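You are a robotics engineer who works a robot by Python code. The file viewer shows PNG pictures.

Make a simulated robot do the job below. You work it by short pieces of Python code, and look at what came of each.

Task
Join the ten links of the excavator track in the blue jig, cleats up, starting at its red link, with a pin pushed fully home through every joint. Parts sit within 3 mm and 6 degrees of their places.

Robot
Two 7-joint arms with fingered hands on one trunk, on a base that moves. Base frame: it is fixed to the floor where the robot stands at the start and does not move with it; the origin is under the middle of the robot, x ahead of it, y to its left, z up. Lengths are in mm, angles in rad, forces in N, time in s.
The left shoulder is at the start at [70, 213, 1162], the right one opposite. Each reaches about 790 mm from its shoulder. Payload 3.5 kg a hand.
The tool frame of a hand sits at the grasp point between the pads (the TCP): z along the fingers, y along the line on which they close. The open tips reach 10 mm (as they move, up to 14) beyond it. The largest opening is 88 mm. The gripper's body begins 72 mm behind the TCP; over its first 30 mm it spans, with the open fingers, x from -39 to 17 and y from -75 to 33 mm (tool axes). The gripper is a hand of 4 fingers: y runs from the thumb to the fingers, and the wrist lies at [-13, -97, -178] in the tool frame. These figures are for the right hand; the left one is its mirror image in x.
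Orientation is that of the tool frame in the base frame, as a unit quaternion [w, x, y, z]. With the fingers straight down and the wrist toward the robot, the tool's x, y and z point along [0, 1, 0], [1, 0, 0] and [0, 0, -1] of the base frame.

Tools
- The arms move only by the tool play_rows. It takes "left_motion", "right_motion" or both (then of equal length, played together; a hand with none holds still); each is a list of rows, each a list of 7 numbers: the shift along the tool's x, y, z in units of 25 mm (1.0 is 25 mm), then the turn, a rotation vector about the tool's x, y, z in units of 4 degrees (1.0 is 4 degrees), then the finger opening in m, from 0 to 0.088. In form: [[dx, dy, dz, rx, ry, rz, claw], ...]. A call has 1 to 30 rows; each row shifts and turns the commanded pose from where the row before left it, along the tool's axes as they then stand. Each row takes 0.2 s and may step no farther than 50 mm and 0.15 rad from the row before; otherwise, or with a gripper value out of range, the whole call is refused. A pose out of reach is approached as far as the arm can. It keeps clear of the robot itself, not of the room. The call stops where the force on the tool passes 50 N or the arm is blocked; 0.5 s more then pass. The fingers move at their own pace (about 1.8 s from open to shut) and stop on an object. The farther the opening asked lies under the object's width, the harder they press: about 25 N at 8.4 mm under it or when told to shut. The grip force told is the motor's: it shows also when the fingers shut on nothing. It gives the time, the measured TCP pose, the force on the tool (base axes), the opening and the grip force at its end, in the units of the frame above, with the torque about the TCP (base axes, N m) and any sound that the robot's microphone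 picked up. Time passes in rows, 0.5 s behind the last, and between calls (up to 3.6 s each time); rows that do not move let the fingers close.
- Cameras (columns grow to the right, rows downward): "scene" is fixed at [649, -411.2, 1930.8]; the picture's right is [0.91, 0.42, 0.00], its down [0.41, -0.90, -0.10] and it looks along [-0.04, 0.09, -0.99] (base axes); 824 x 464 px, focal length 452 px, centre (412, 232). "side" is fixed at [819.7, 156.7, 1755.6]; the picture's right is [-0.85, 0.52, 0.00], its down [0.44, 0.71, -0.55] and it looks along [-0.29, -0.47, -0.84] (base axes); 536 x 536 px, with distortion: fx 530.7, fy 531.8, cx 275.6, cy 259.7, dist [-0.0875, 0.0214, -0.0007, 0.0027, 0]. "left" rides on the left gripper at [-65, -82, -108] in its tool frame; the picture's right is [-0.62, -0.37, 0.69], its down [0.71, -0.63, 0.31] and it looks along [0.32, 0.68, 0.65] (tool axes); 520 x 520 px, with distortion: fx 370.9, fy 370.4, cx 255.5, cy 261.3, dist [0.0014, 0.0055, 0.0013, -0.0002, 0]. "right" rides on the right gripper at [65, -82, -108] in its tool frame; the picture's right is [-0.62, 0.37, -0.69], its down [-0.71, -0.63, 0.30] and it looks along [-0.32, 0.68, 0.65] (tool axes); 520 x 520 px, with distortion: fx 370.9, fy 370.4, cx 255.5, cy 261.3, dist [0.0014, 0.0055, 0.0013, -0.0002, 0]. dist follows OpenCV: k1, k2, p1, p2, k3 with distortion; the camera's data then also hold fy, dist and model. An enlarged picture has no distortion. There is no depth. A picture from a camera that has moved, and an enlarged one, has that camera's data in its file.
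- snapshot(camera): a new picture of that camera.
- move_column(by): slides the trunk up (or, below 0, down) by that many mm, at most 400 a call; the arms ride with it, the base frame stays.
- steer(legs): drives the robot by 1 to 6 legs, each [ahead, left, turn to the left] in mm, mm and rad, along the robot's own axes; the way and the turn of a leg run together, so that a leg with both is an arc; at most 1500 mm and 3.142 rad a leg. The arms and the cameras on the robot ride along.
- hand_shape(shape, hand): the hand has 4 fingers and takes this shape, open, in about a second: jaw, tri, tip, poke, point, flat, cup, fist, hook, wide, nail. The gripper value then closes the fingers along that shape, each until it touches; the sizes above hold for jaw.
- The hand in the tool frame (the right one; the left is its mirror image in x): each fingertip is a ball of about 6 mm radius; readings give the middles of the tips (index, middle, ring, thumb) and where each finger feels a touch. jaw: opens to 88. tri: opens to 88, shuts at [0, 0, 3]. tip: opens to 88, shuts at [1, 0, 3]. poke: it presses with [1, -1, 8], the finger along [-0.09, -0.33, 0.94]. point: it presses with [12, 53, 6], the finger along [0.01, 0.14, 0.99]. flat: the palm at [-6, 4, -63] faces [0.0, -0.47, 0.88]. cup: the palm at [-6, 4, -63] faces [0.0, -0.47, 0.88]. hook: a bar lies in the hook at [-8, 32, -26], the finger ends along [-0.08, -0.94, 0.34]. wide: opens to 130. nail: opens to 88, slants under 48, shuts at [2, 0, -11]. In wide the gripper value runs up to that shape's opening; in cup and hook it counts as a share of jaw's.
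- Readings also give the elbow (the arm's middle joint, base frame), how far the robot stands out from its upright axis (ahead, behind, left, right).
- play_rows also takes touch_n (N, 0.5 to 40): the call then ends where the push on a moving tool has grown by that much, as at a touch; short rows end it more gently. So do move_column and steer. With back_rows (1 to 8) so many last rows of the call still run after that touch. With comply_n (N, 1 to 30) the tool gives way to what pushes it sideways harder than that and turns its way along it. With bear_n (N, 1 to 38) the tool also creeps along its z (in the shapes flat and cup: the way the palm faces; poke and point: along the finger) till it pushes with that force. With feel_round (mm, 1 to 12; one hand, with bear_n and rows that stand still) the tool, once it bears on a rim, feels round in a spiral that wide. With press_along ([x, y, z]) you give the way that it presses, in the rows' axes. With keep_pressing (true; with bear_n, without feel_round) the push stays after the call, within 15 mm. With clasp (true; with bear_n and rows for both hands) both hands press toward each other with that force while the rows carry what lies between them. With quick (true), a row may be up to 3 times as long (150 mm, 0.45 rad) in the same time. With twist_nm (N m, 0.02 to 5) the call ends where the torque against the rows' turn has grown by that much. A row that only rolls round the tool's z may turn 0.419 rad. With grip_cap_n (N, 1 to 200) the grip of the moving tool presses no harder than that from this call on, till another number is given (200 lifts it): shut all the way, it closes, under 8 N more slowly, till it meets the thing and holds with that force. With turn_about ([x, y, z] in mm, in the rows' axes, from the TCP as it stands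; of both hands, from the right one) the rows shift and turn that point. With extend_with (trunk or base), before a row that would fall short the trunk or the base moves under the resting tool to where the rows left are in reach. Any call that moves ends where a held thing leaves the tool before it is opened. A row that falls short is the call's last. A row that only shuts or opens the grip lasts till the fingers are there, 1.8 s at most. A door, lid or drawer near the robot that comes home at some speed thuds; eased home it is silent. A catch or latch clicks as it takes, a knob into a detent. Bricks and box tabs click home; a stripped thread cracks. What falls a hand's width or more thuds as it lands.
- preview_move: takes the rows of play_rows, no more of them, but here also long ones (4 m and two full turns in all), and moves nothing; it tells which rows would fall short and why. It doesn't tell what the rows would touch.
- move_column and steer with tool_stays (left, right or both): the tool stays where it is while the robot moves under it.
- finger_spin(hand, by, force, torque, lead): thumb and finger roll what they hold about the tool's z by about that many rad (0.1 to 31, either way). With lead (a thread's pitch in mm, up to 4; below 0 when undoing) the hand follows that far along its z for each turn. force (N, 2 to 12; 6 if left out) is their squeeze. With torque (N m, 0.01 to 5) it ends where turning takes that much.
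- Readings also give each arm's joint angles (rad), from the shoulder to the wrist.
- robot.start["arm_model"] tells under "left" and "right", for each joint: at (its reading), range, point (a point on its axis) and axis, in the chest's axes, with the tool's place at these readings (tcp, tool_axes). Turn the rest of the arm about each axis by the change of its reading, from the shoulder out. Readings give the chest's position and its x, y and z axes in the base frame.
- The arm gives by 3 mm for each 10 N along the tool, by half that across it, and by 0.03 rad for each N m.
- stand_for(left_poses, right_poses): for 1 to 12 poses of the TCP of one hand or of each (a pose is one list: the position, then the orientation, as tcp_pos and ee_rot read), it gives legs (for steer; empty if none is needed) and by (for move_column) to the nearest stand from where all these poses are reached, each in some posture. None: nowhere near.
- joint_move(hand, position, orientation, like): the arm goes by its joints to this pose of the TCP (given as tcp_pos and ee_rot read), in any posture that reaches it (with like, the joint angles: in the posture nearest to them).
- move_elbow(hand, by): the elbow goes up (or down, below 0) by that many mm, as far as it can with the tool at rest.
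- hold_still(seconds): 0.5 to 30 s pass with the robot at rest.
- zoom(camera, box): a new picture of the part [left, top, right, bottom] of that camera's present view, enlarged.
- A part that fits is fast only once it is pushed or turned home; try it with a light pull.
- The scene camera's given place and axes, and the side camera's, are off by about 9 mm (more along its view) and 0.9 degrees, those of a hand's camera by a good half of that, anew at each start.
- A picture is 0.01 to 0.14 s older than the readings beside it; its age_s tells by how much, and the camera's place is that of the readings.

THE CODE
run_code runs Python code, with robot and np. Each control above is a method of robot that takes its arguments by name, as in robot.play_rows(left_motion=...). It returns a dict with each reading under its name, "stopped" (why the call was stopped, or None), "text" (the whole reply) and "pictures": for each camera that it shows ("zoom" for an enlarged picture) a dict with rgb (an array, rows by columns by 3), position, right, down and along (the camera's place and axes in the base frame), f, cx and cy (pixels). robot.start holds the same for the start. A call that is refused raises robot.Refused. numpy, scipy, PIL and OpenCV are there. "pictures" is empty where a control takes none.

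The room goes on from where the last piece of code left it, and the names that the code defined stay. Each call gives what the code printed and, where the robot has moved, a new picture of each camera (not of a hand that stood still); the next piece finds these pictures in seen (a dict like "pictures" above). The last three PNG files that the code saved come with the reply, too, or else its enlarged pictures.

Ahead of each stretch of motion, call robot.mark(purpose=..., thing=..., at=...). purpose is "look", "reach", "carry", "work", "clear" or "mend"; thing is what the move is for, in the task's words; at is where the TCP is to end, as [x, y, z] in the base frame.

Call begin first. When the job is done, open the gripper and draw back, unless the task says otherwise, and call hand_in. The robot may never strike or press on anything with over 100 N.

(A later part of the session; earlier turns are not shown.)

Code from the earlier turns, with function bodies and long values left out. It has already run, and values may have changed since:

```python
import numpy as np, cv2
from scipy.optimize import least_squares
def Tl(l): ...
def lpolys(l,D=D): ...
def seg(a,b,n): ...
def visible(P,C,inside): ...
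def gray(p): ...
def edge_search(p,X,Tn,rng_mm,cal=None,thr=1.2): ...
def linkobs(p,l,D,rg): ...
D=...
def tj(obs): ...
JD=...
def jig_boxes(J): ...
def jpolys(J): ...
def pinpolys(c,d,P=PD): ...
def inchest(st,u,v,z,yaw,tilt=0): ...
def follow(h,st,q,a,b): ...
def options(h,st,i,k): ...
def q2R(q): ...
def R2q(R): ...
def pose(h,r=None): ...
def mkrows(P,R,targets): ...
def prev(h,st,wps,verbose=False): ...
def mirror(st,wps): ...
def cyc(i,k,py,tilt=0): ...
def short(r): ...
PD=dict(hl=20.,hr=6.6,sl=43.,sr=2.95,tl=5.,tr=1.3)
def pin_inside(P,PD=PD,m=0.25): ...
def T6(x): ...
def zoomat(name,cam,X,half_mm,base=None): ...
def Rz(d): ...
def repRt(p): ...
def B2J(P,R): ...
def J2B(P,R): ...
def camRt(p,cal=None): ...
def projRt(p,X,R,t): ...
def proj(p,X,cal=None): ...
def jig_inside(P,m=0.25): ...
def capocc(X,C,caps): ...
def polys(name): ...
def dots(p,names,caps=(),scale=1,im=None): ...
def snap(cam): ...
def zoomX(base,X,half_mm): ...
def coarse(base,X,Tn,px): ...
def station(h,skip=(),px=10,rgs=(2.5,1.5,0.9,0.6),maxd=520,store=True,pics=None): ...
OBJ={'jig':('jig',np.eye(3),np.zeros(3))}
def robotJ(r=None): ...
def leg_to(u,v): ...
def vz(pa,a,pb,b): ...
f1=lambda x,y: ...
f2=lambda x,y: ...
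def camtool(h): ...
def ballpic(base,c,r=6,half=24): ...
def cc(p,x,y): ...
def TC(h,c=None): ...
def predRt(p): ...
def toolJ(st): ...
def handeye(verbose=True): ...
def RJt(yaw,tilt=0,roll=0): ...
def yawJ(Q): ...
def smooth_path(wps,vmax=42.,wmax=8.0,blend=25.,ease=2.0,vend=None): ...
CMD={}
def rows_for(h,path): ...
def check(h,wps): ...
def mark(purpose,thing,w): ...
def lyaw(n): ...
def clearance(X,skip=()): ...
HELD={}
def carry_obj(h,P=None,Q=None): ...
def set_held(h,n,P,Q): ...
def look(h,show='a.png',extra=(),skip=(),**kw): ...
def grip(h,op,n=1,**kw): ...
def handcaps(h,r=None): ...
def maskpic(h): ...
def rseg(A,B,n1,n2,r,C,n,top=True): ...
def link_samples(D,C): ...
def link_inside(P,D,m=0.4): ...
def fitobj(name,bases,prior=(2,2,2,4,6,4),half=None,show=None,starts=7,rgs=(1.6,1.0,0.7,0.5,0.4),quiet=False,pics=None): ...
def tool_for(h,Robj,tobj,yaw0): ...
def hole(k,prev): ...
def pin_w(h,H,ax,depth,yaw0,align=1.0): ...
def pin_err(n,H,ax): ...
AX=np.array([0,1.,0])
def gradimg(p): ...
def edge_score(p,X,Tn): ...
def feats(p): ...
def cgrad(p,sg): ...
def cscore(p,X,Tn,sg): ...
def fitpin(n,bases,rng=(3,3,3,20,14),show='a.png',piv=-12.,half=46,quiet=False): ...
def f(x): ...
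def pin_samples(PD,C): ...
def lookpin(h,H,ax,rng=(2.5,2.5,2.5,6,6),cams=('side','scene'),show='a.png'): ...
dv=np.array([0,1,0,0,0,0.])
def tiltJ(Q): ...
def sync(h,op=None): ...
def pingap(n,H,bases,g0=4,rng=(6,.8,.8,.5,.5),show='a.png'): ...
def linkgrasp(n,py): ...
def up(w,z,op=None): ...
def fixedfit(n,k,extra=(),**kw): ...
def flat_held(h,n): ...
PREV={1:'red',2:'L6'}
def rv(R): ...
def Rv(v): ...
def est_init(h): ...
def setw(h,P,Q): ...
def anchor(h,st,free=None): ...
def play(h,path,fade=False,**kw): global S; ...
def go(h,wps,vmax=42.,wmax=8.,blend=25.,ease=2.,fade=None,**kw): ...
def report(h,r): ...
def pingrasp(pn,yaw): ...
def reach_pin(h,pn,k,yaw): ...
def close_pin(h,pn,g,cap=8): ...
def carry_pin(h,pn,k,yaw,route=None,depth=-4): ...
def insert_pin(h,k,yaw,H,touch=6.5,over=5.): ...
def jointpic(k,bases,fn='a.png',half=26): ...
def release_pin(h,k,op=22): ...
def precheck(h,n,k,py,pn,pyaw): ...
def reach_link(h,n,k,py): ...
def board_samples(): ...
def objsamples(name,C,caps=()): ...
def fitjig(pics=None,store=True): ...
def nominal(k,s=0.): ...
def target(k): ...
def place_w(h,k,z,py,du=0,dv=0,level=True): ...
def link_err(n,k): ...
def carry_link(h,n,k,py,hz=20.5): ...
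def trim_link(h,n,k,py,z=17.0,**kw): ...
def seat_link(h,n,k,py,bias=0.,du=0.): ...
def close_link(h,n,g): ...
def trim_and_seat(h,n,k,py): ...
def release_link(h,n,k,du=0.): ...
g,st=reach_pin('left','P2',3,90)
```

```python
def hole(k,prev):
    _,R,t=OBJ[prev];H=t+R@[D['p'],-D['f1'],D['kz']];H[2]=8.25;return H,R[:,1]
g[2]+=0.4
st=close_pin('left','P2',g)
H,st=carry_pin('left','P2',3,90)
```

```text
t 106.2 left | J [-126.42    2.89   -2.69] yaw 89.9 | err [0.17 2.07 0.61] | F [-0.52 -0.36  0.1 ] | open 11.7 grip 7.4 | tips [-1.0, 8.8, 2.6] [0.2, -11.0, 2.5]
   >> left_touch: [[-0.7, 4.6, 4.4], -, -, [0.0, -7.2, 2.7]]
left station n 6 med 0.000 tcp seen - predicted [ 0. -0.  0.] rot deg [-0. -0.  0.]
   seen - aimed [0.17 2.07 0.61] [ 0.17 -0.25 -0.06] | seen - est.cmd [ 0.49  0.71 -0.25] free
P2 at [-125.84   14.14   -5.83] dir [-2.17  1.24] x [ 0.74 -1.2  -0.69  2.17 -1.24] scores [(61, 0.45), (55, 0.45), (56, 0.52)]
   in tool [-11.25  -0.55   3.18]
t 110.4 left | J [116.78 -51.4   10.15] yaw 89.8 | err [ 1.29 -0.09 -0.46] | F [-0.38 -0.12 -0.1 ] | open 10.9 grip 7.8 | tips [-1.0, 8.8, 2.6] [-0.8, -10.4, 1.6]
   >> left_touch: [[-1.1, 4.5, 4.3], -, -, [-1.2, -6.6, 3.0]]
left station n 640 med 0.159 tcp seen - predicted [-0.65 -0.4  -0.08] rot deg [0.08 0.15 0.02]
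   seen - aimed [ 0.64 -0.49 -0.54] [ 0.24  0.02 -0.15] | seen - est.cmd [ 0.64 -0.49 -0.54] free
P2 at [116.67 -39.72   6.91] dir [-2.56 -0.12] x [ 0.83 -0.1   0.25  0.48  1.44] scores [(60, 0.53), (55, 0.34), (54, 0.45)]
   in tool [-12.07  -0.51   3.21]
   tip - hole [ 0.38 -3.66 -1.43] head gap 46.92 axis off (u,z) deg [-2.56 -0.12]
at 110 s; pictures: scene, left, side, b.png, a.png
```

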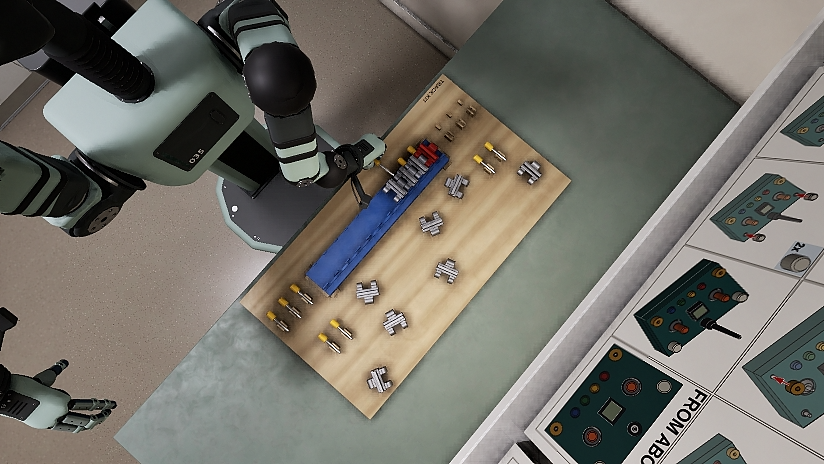

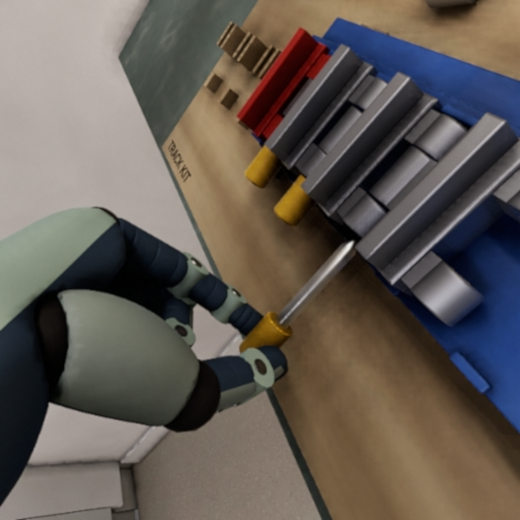

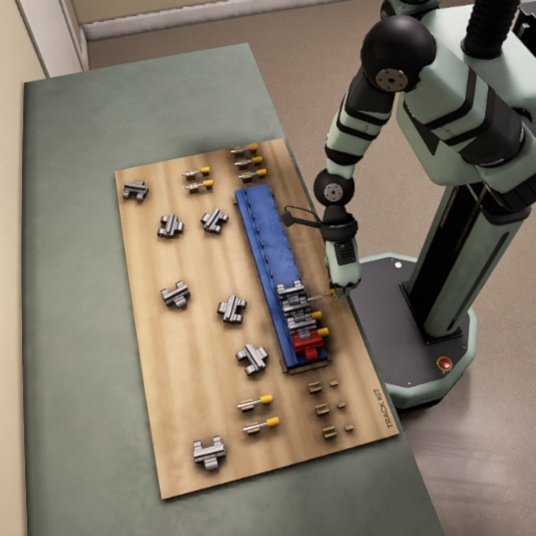

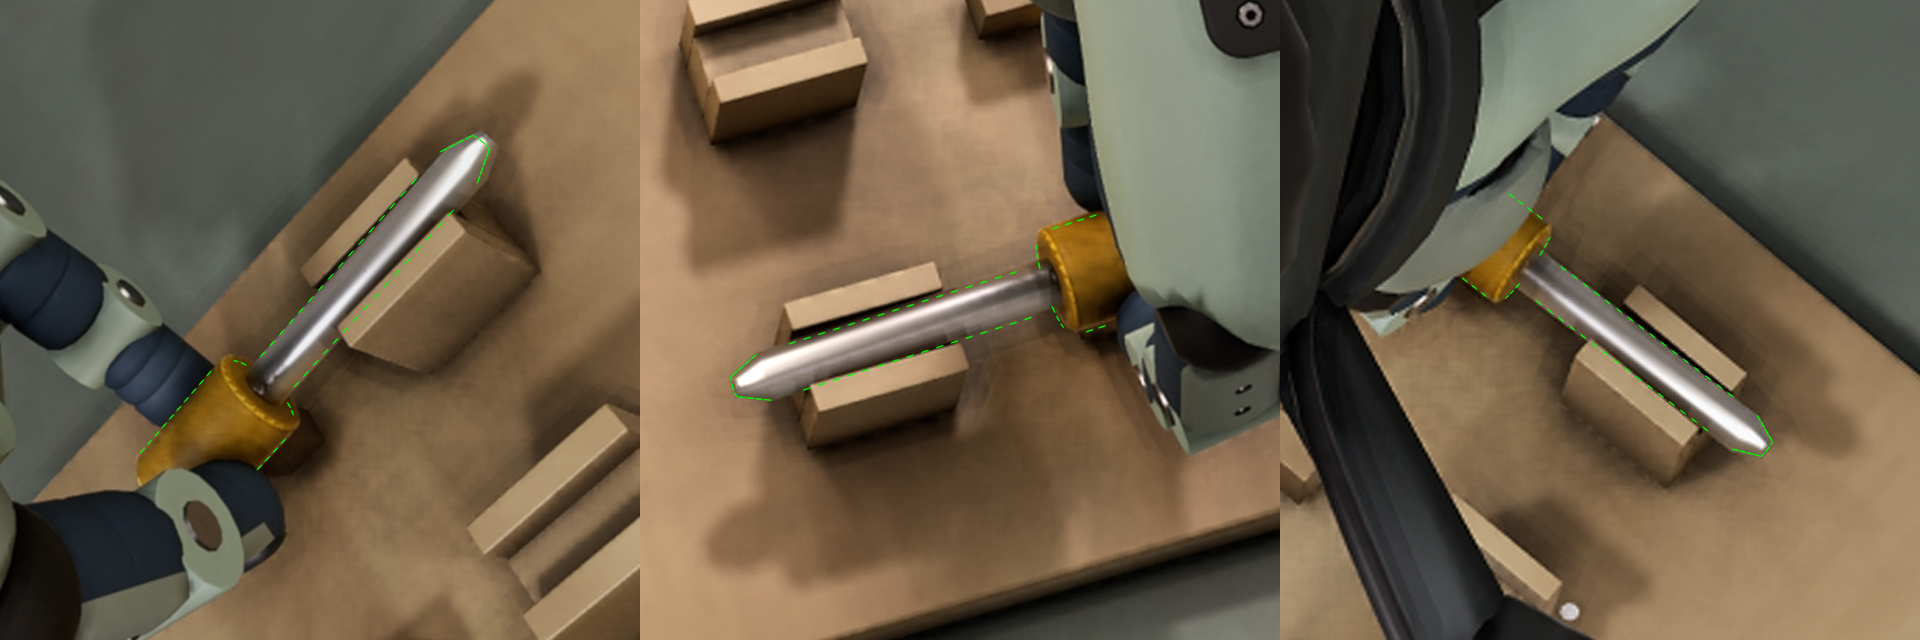

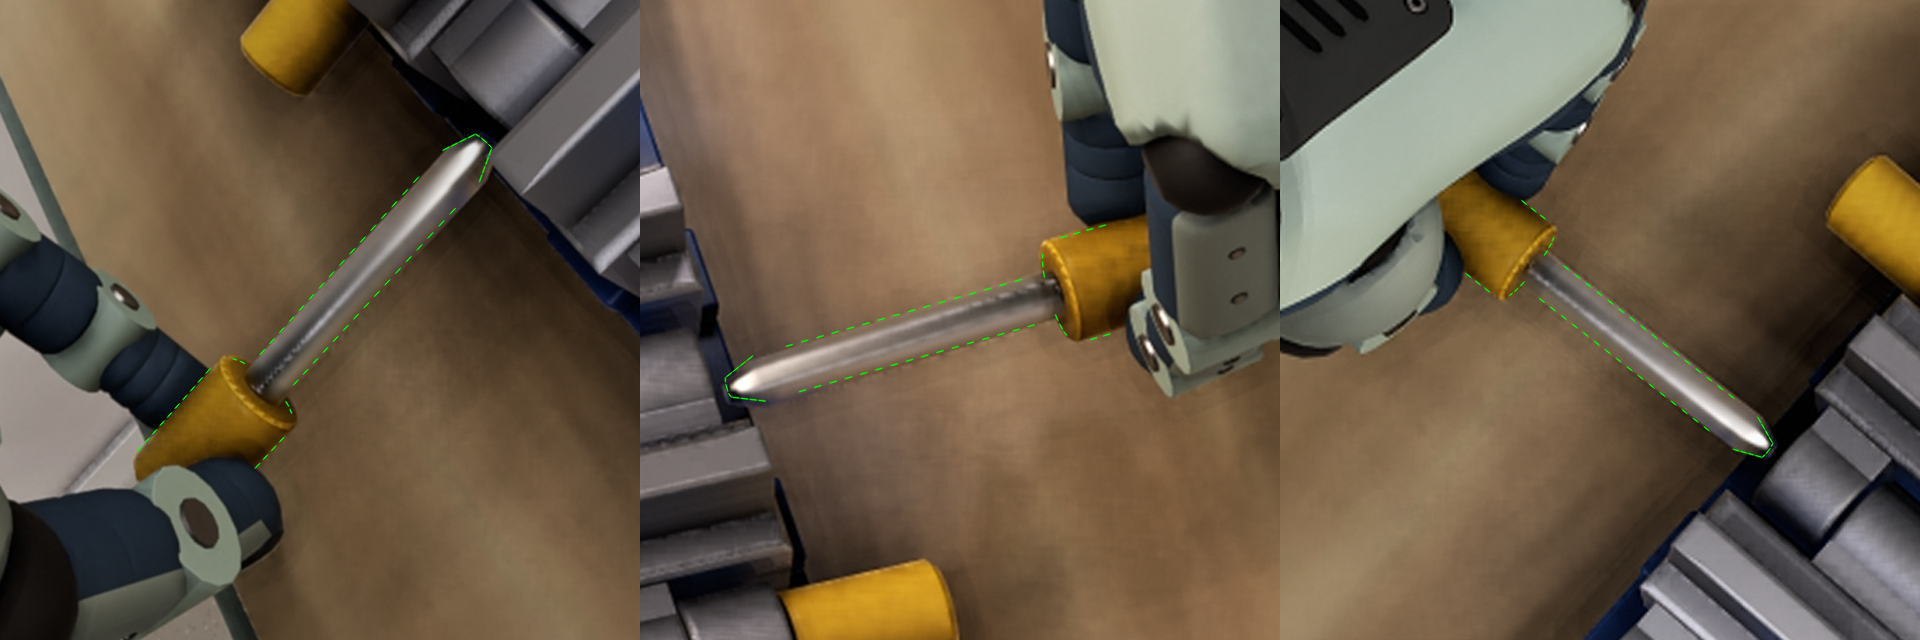

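```python
def insert_pin(h,k,yaw,H,touch=5.,over=4.5):
    n=HELD[h][0];mark('work','pin %d'%k,pin_w(h,H,AX,PD['sl'],yaw));a=pin_w(h,H,AX,0,yaw);L_=PD['sl']
    r=play(h,[a+dv*d for d in[-2.2,0.3,4,9,14,19,24,29,33,36.5,39.5,42]+list(np.arange(L_+0.5,L_+over+.1,1.3))],touch_n=touch)
    st=station(h,skip=[n]);anchor(h,st,free=False);P,Q=toolJ(st);carry_obj(h,P,Q);pin_err(n,H,AX)
    jointpic(k,[st['pics'][0],snap('side'),snap('scene')]);return st
st=insert_pin('left',3,90,H)
```

```text
t 114.4 left | J [111.81  -2.63  11.69] yaw 87.5 | err [-1.46 -2.18  0.3 ] | F [-0.36 -1.57 -0.2 ] | open 11.0 grip 8.3 | tips [-1.0, 8.8, 2.6] [-0.2, -12.4, 2.1]
   >> left_touch: [[-0.9, 4.8, 3.8], -, -, [0.0, -7.1, 3.2]]
   >> stopped in row 16 (left hand): the force on the tool changed by as much as was asked; the commanded pose now lies on the row's line, as far along as the tool got
left station n 879 med 0.187 tcp seen - predicted [ 1.16 -1.19 -0.91] rot deg [ 0.1   0.25 -0.03]
   seen - aimed [ 1.16 -1.19 -0.91] [ 0.09  0.1  -0.03] | seen - est.cmd [ 1.16 -1.19 -0.91] 
   tip - hole [-0.49 44.33 -0.83] head gap -1.03 axis off (u,z) deg [-0.19 -0.22]
at 114 s; pictures: scene, left, side, a.png
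```

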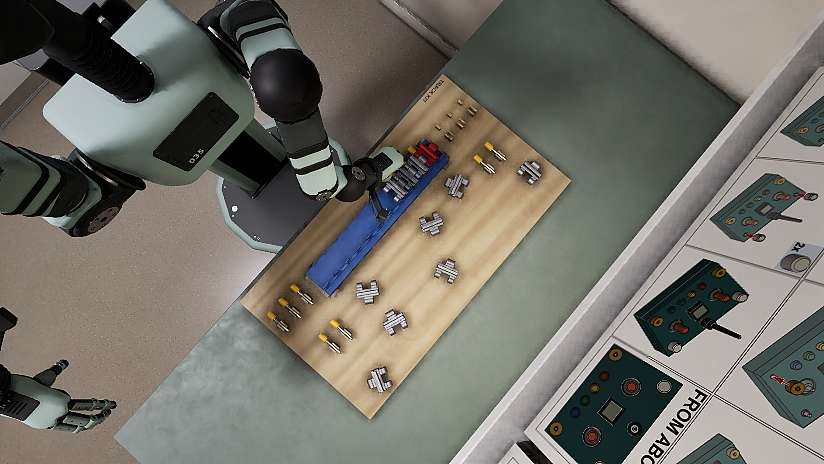

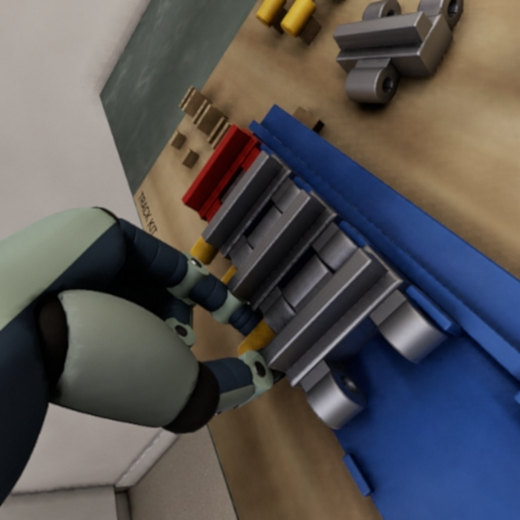

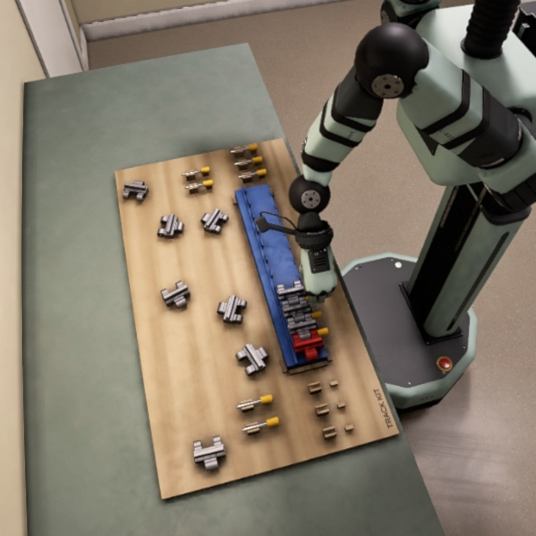

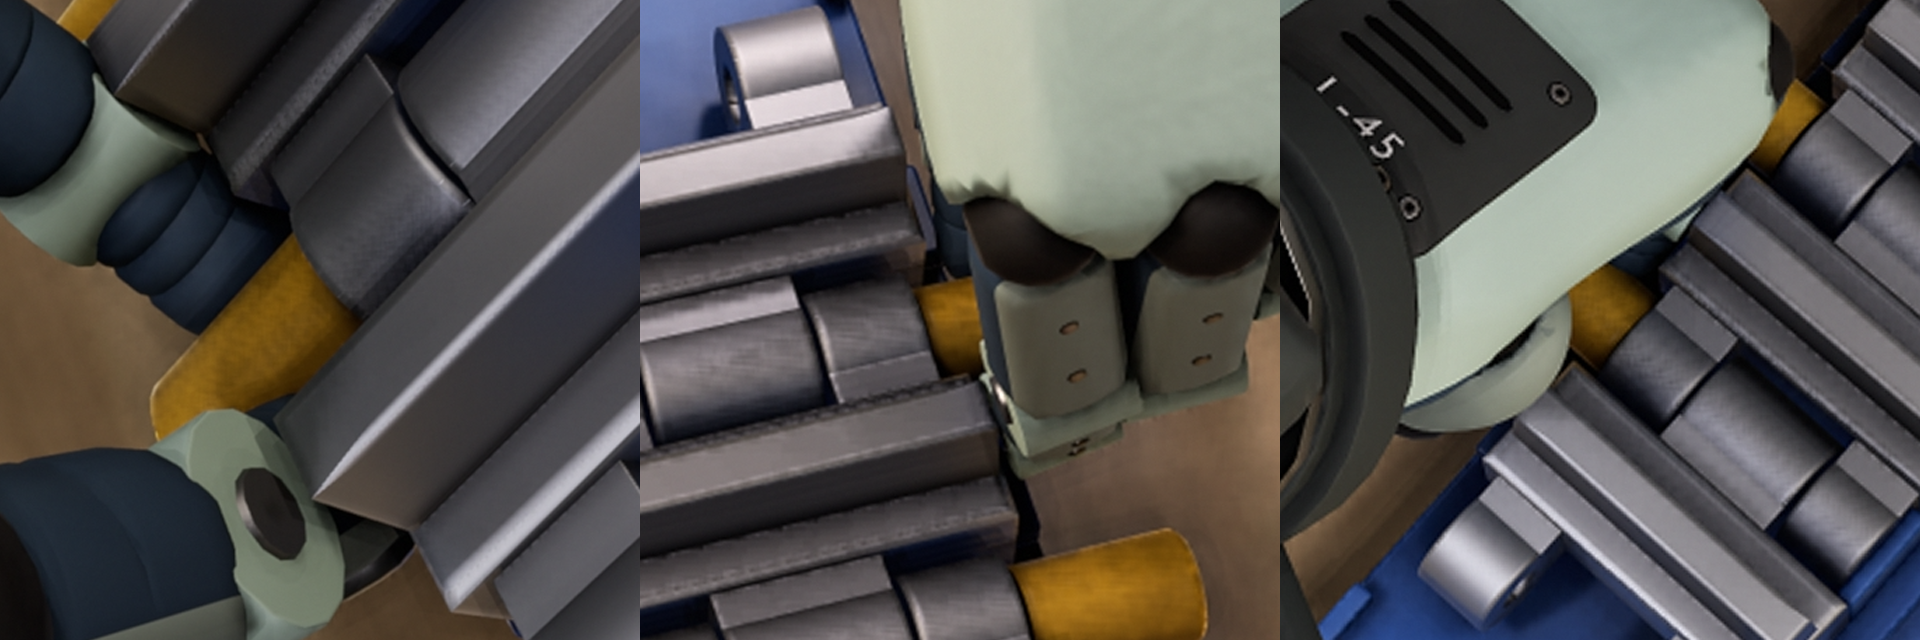

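```python
w=release_pin('left',3)
c=precheck('left','L2',4,0,'P3',90);print(c)
if 'every row' in c:
    g,st=reach_link('left','L2',4,0)
    fitjig();fixedfit('L4',2);fixedfit('L1',3);jointpic(3,[snap('side'),snap('scene')],half=50)
```

```text
t 115.0 left | J [111.85  -2.41  11.69] yaw 87.5 | err [-1.12  1.41  0.91] | F [ 1.   -2.62  1.1 ] | open 12.5 grip 0.0 | tips [-0.7, 9.5, 3.4] [0.6, -11.8, 2.4]
   >> left_touch: [[-2.4, 10.4, 7.9], -, -, [1.2, -8.1, 3.2]]
left station n 899 med 0.189 tcp seen - predicted [ 1.29 -1.04 -1.06] rot deg [ 0.17  0.2  -0.04]
   seen - aimed [ 0.17  0.37 -0.15] [ 0.07  0.06 -0.01] | seen - est.cmd [ 1.33 -0.82 -1.06] 
every row is in reach
t 117.6 left | J [ 37.05 126.54  -6.98] yaw 106.3 | err [ 1.6  -0.05 -0.05] | F [ 0.35 -0.83 -0.1 ] | open 59.4 grip 0.0 | tips [0.6, 38.4, 2.6] [0.1, -37.9, 1.6]
left station n 470 med 0.113 tcp seen - predicted [-0.35 -0.3   0.15] rot deg [-0.11  0.02  0.11]
   seen - aimed [ 1.26 -0.35  0.1 ] [-0.15  0.2  -0.06] | seen - est.cmd [ 1.26 -0.35  0.1 ] free
   link in tool [-0.71  1.04 15.7 ]
jig: left end [0.22 0.51] right end [0.22 0.02] yaw -0.07 940
L4 at [96.54 30.46 -0.12] yaw,pitch,roll [-0.14 -0.09 -0.15] n [156, 97] scores [0.51 0.51 0.5 ] sd [0.04 0.04 0.09 0.23 0.16 0.1 ]
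   link 2 off its place by [-0.93  1.08 -0.12] | knuckle - fork [ 0.03  0.02 -0.15] | aim [-0.24  0.6 ]
L1 at [132.68  29.83  -0.35] yaw,pitch,roll [-1.45  0.04 -0.15] n [163, 19] scores [0.32 0.32 0.29] sd [0.11 0.05 0.19 0.21 0.16 0.1 ]
   link 3 off its place by [-1.07  0.49 -0.35] | knuckle - fork [-0.14 -0.13 -0.25] | aim [-0.23  0.57]
at 118 s; pictures: scene, left, side, c.png, a.png
```

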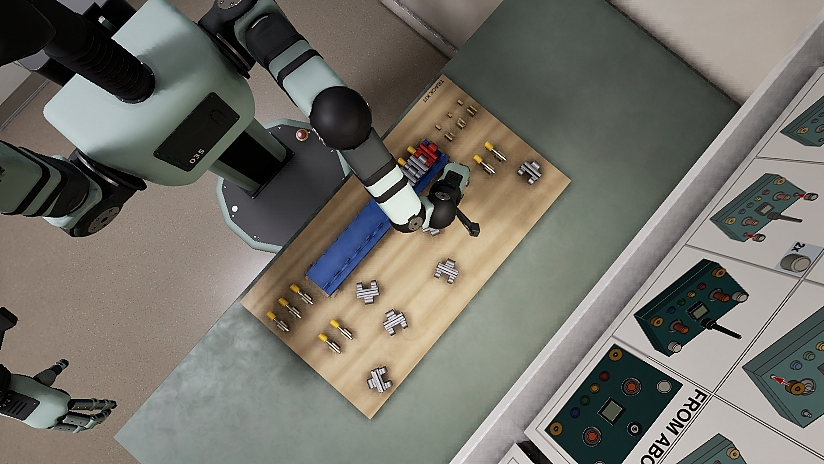

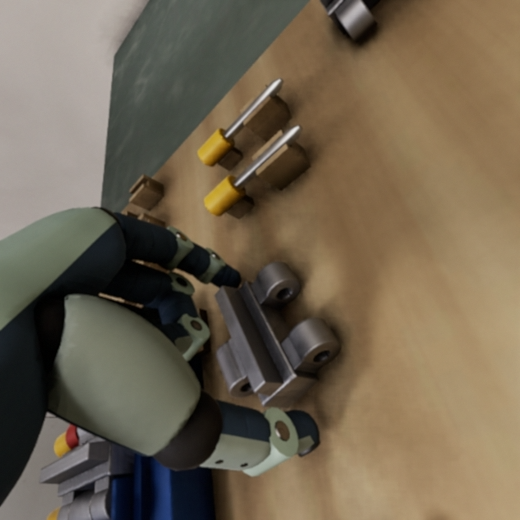

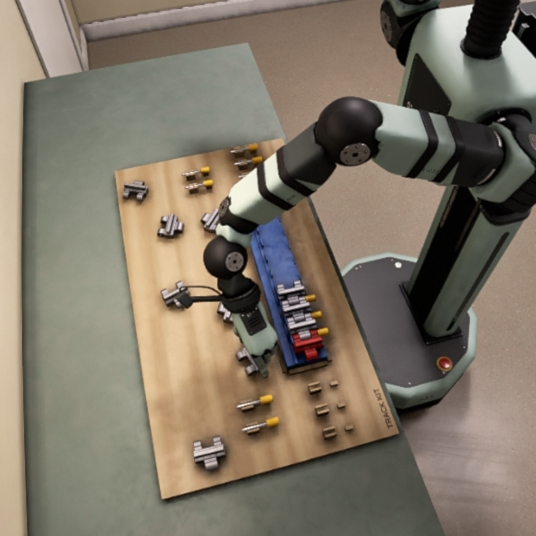

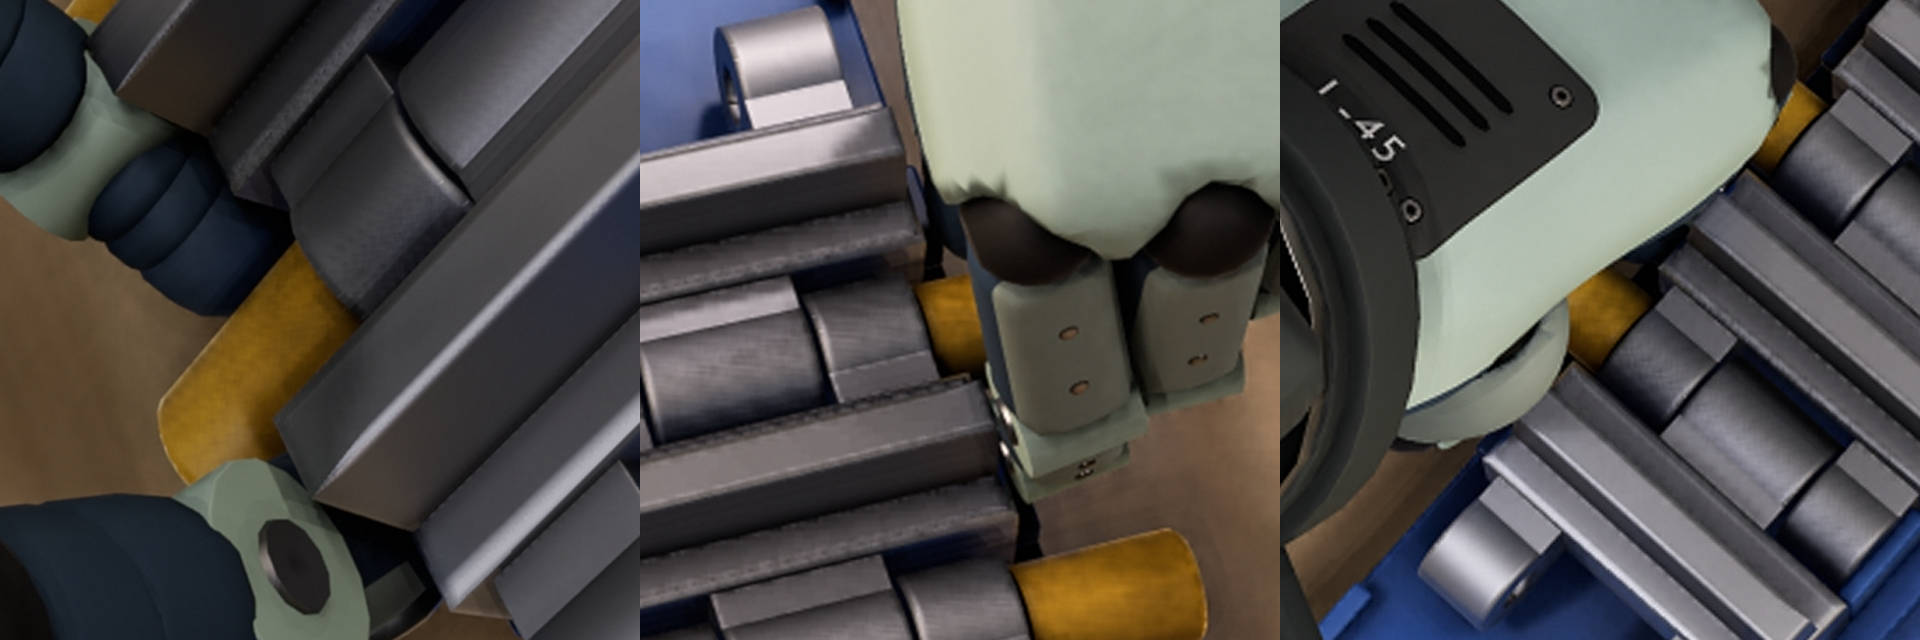

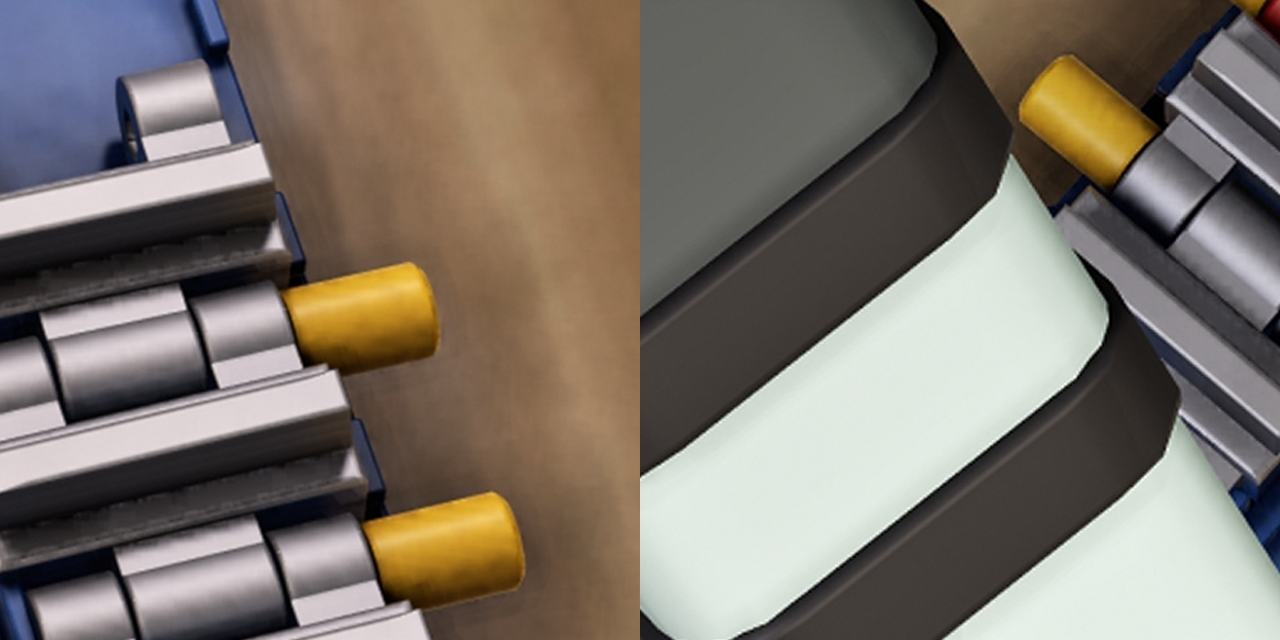

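```python
def flatfit(n,k,bases=None,**kw):
    ty,R,t=OBJ[n];OBJ[n]=(ty,Rz(lyaw(n)),np.array([t[0],t[1],-0.2]))
    fitobj(n,bases or [snap('side'),snap('scene')],prior=(1,1,.1,.15,.15,2),starts=4,**kw);link_err(n,k)
flatfit('L1',3,[snap('side')],show='b.png')
for pn,k in(('P0',1),('P1',2),('P2',3)):OBJ[pn]=('pin',Rz(90),hole(k,PREV[k])[0])
_pw=place_w
def place_w(h,k,z,py,du=0,dv=0,level=True):
    n,Rr,tr=HELD[h];ya=np.radians(0.5*lyaw(PREV[k]))
    def f(x): R=RJt(x[0],x[1])@Rr;return [R[0,1]+ya,R[2,0] if level else x[1]]
    y,tl=least_squares(f,[py,0]).x;Q=RJt(y,tl)
    c=np.array([0,0,D['kz']]);P=nominal(k)+target(k)+[du,dv+0.5*ya*D['p'],z]+c-Q@(tr+Rr@c)
    return np.array([*P,y,tl,CMD[h]['w'][5]])
r=close_link('left','L2',g)
st=carry_link('left','L2',4,0)
```

```text
L1 at [132.64  29.96  -0.19] yaw,pitch,roll [-1.46  0.06 -0.02] n [164] scores [ 0.7   0.69  0.69 -0.9 ] sd [0.08 0.04 0.12 0.14 0.14 0.09]
   link 3 off its place by [-1.1   0.61 -0.19] | knuckle - fork [-0.16 -0.01 -0.08] | aim [-0.23  0.57]
t 119.5 left | J [ 35.33 127.71  -7.38] yaw 106.4 | err [-0.12  1.12 -0.45] | F [-0.88  0.15  0.4 ] | open 43.4 grip 5.3 | tips [0.0, 28.1, 2.3] [1.1, -28.8, 1.5]
   >> left_touch: [[0.4, 25.5, 3.7], -, -, [0.3, -24.8, 2.1]]
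t 123.6 left | J [167.76  29.57  35.65] yaw -0.7 | err [-2.01  0.28 -0.45] | F [-0.58 -0.49 -0.2 ] | open 43.8 grip 8.5 | tips [0.0, 28.1, 2.3] [-0.5, -28.8, 2.7]
   >> left_touch: [[0.1, 24.5, 3.7], -, -, [-0.4, -24.9, 2.4]]
left station n 868 med 0.116 tcp seen - predicted [0.5  0.53 0.21] rot deg [-0.18 -0.06 -0.01]
   seen - aimed [-1.51  0.81 -0.24] [ 0.03 -0.23  0.05] | seen - est.cmd [-1.51  0.81 -0.24] free
L2 at [168.17  30.04  20.07] yaw,pitch,roll [-0.59  0.47  0.38] n [175, 48, 54] scores [0.62 0.62 0.62 0.62] sd [0.04 0.04 0.07 0.18 0.24 0.08]
   in tool [ 0.16 -0.07 15.79]
   link 4 off its place by [-1.81  0.67 20.07] | knuckle - fork [-0.7   0.66 20.43] | aim [-0.28  0.09]
at 124 s; pictures: scene, left, side, b.png, a.png
```

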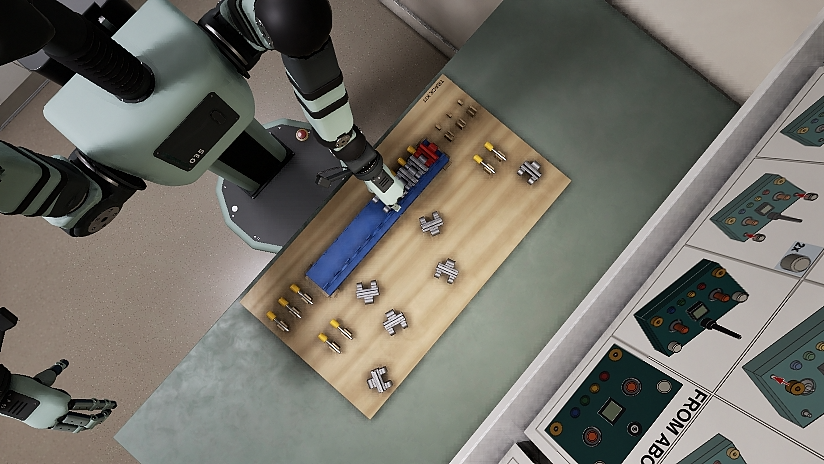

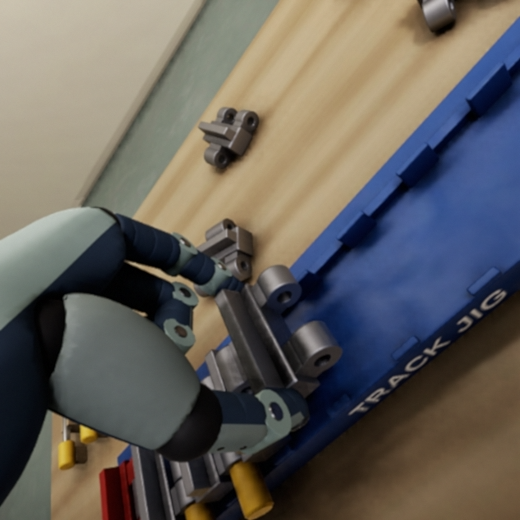

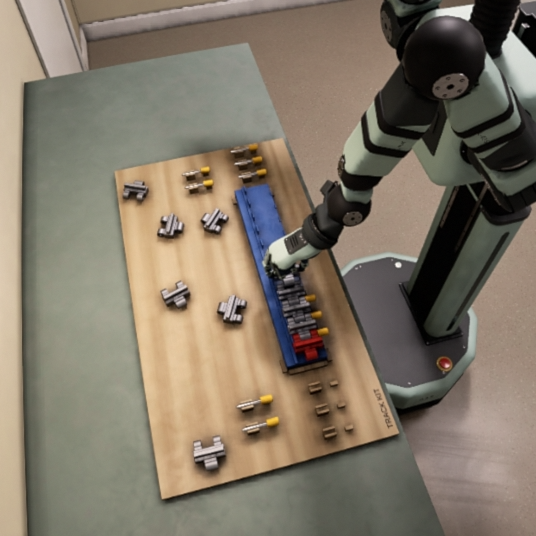

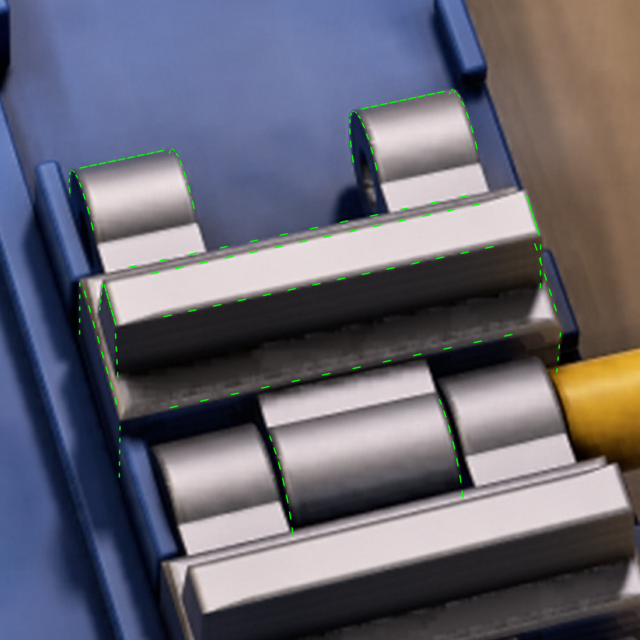

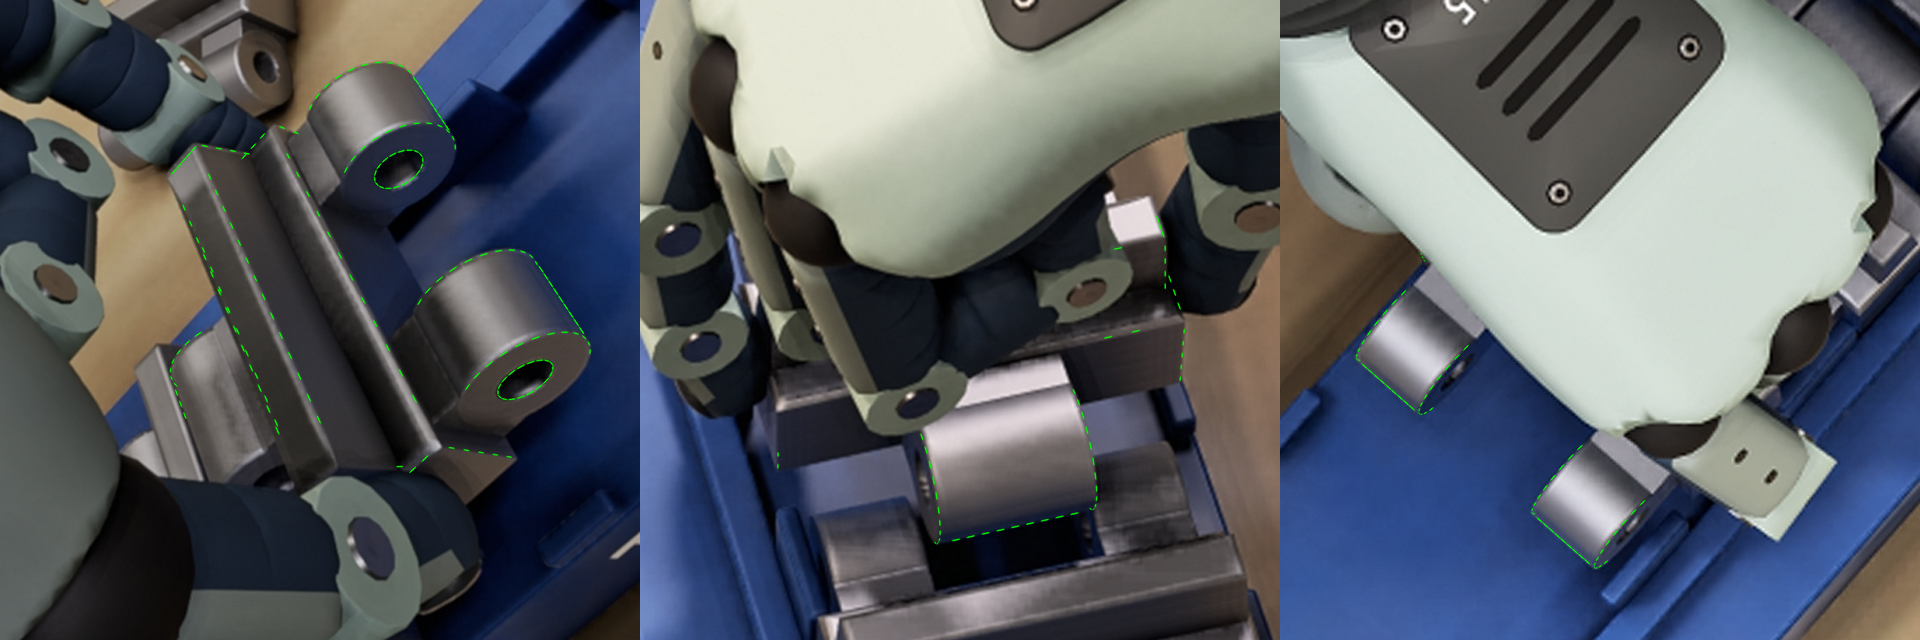

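```python
e=trim_and_seat('left','L2',4,0)
```

```text
t 124.2 left | J [170.01  30.14  33.64] yaw -0.7 | err [0.27 0.73 0.84] | F [ 0.91 -0.25 -0.9 ] | open 43.8 grip 9.0 | tips [0.0, 28.1, 2.3] [-0.5, -28.8, 2.7]
   >> left_touch: [[-0.5, 25.6, 3.6], -, -, [-0.3, -24.8, 1.8]]
left station n 833 med 0.110 tcp seen - predicted [ 0.   -0.27 -0.18] rot deg [-0.17 -0.05  0.04]
   seen - aimed [0.28 0.46 0.66] [0.04 0.48 0.19] | seen - est.cmd [-0.48  0.86  0.54] free
L2 at [169.96  29.64  17.74] yaw,pitch,roll [-0.47  0.29  0.37] n [177, 50, 54] scores [0.61 0.61 0.61 0.61] sd [0.04 0.04 0.08 0.22 0.23 0.08]
   in tool [ 0.11 -0.24 15.71]
   link 4 off its place by [-0.05  0.27 17.74] | knuckle - fork [ 1.06  0.23 18.04] | aim [-0.28  0.09]
t 125.9 left | J [170.09  27.12  15.17] yaw -1.2 | err [ 0.34 -2.46  0.65] | F [-0.69  0.21  2.6 ] | open 43.8 grip 8.4 | tips [0.0, 28.1, 2.3] [-0.5, -28.8, 2.7]
   >> left_touch: [[0.0, 25.2, 2.8], -, -, [-0.1, -24.6, 1.8]]
left station n 739 med 0.113 tcp seen - predicted [-0.43  2.09 -0.2 ] rot deg [-0.09  0.01  0.04]
   seen - aimed [-0.09 -0.38  0.45] [-0.01 -0.41 -0.25] | seen - est.cmd [-0.41  0.2   0.81] 
L2 at [169.67  28.97  -0.19] yaw,pitch,roll [-0.95  0.32  0.11] n [178, 34, 54] scores [0.68 0.67 0.67 0.67] sd [0.04 0.04 0.07 0.19 0.16 0.08]
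   in tool [ 0.23 -0.23 15.16]
   link 4 off its place by [-0.33 -0.36 -0.19] | knuckle - fork [ 0.77 -0.25  0.12] | aim [-0.28  0.09]
at 126 s; pictures: scene, left, side, b.png, a.png
```

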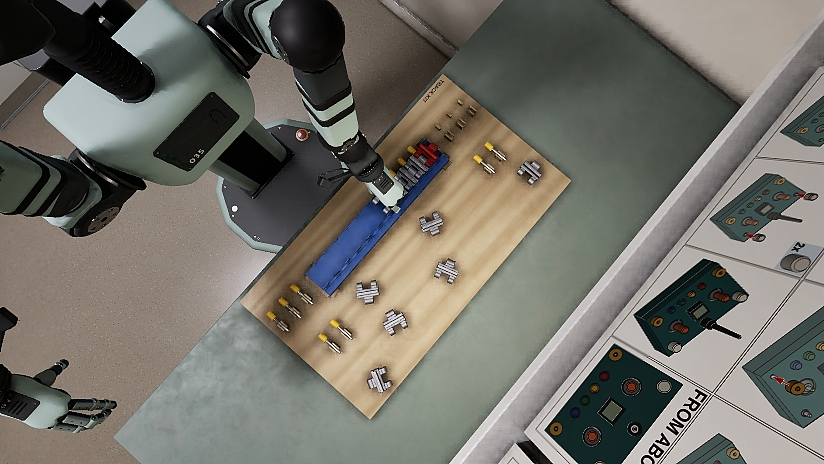

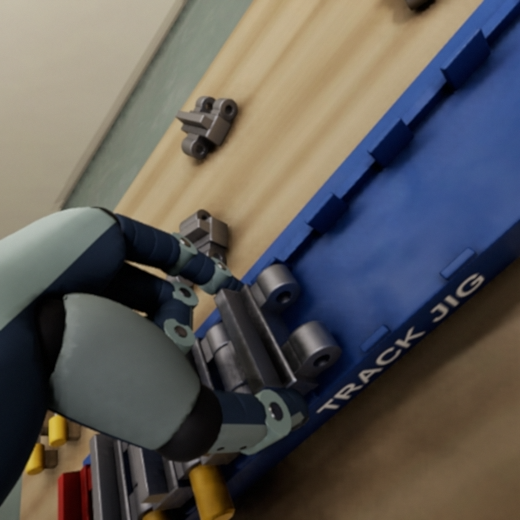

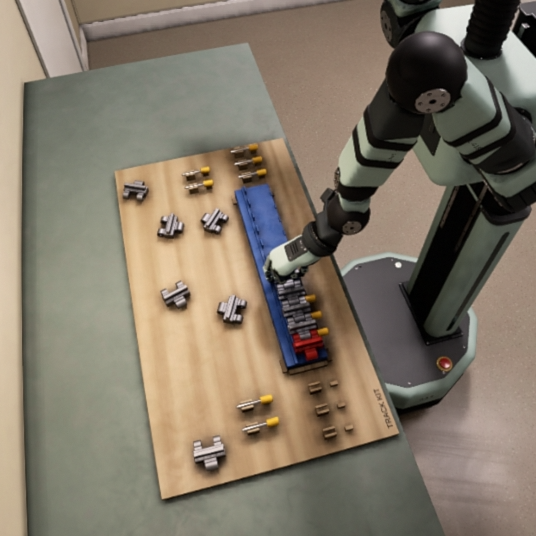

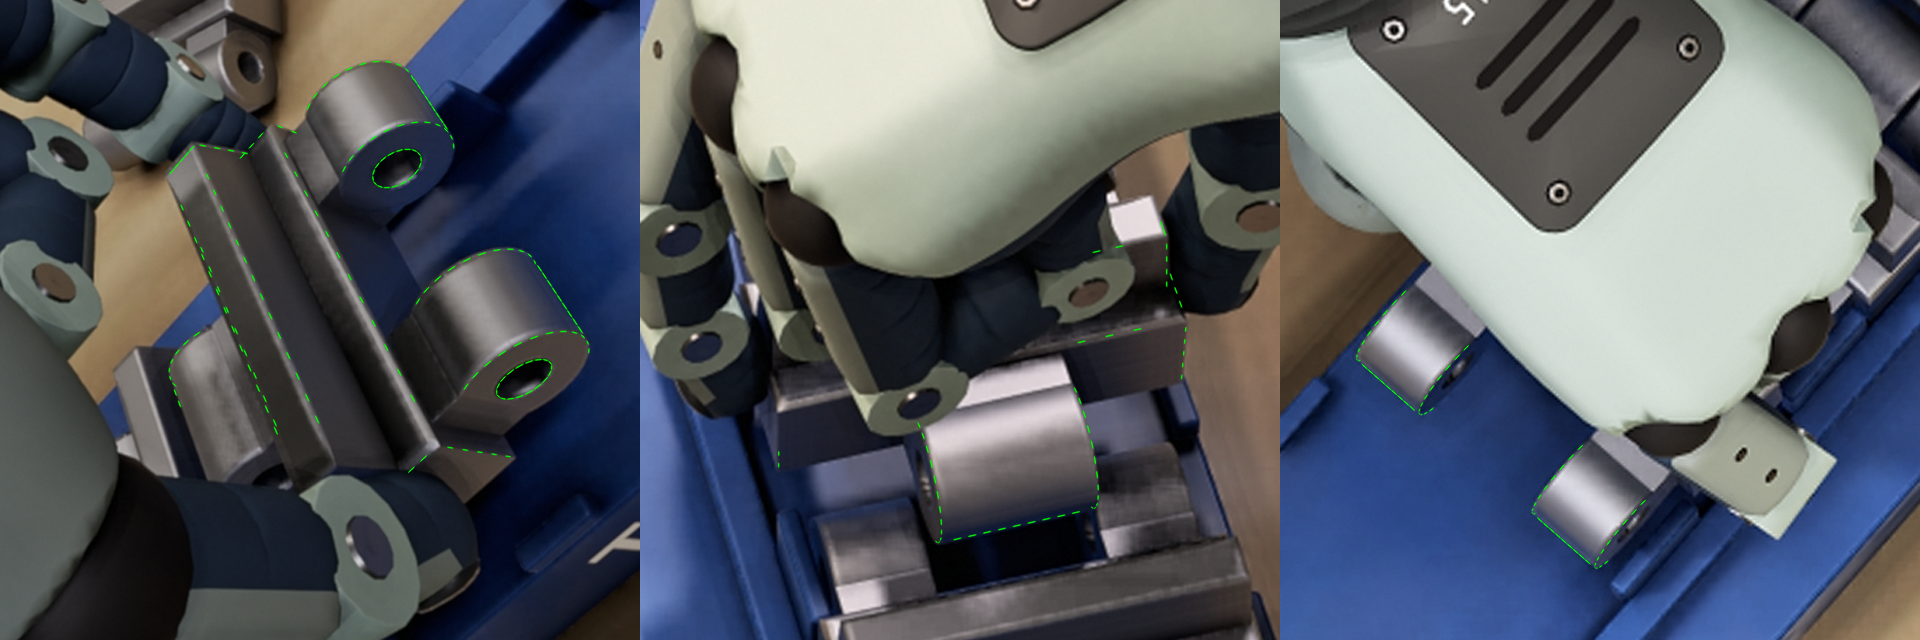

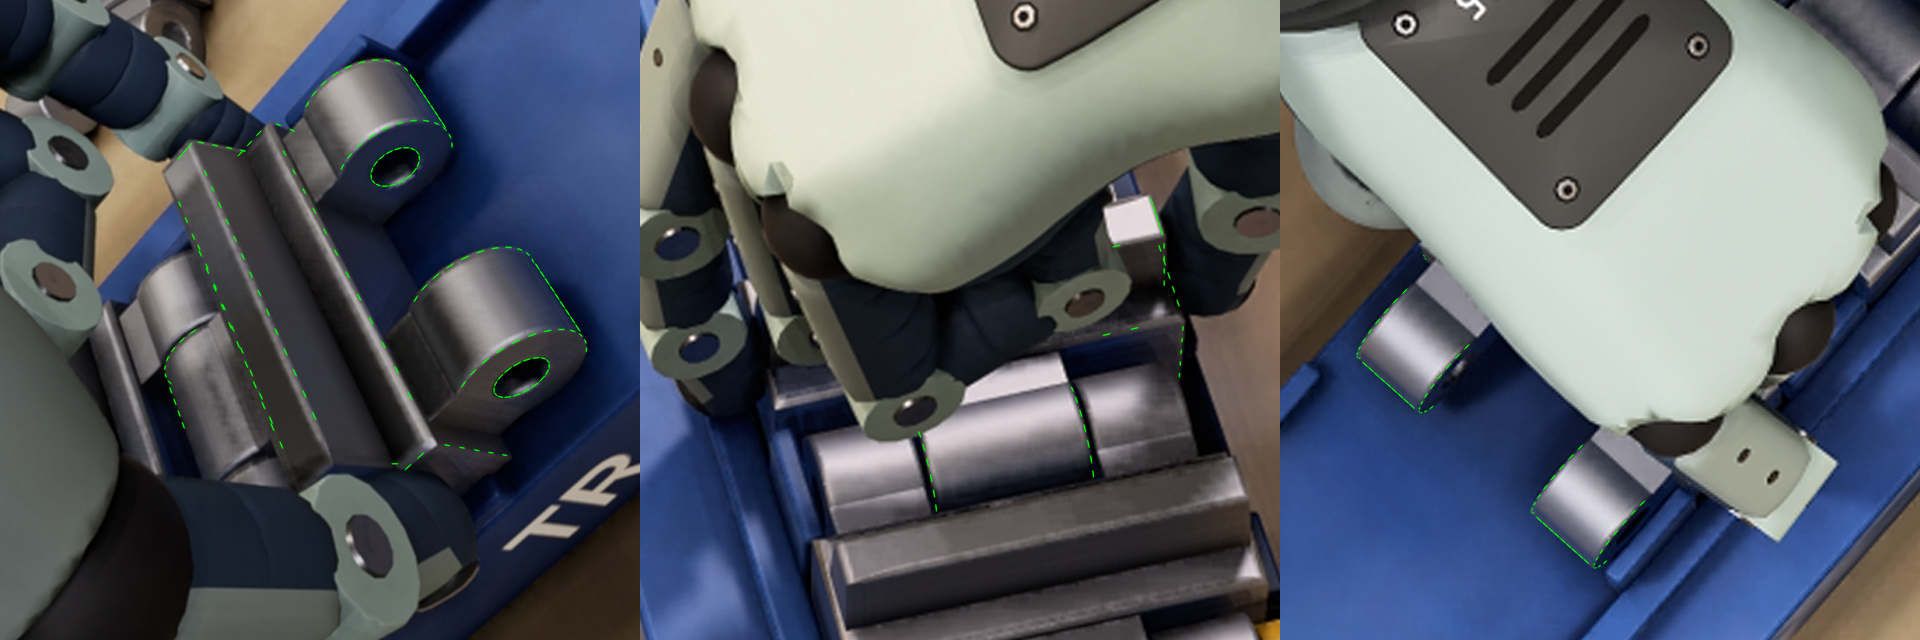

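```python
PREV[5]='L2'
st=release_link('left','L2',4)
g,st=reach_pin('left','P3',4,90)
flatfit('L1',3);flatfit('L2',4,show='a.png')
```

```text
t 127.3 left | J [170.11  26.7   14.66] yaw -1.2 | err [ 0.45 -2.5  -0.31] | F [-0.65 -0.61  0.5 ] | open 60.4 grip 0.1 | tips [-0.3, 35.8, 4.7] [0.0, -37.1, 1.5]
left station n 690 med 0.114 tcp seen - predicted [-0.48  2.05 -0.24] rot deg [-0.15  0.02  0.04]
   seen - aimed [-0.02 -0.45 -0.55] [-0.07  0.01 -0.  ] | seen - est.cmd [-0.43 -0.25  0.27] free
t 130.9 left | J [-46.45 121.77  -4.81] yaw 90.3 | err [-0.52 -1.22 -1.1 ] | F [0.02 0.63 0.7 ] | open 24.0 grip 0.1 | tips [-0.2, 18.2, 4.3] [0.3, -18.0, 1.4]
left station n 279 med 0.104 tcp seen - predicted [-0.13  0.77  0.97] rot deg [ 0.03  0.03 -0.04]
   seen - aimed [-0.65 -0.45 -0.13] [-0.05 -0.13  0.25] | seen - est.cmd [-0.65 -0.45 -0.13] free
   pin in tool [-12.44  -0.7    1.56]
L1 at [132.63  29.91  -0.17] yaw,pitch,roll [-1.43 -0.09 -0.04] n [130, 160] scores [0.57 0.57 0.57 0.57] sd [0.03 0.03 0.07 0.16 0.15 0.07]
   link 3 off its place by [-1.14  0.56 -0.17] | knuckle - fork [-0.21 -0.07 -0.1 ] | aim [-0.23  0.57]
L2 at [169.58  29.04  -0.01] yaw,pitch,roll [-1.03  0.14 -0.13] n [109, 163] scores [0.53 0.53 0.53 0.52] sd [0.03 0.04 0.1  0.25 0.17 0.08]
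   link 4 off its place by [-0.45 -0.25 -0.01] | knuckle - fork [ 0.7  -0.08  0.17] | aim [-0.28  0.07]
at 131 s; pictures: scene, left, side, a.png
```

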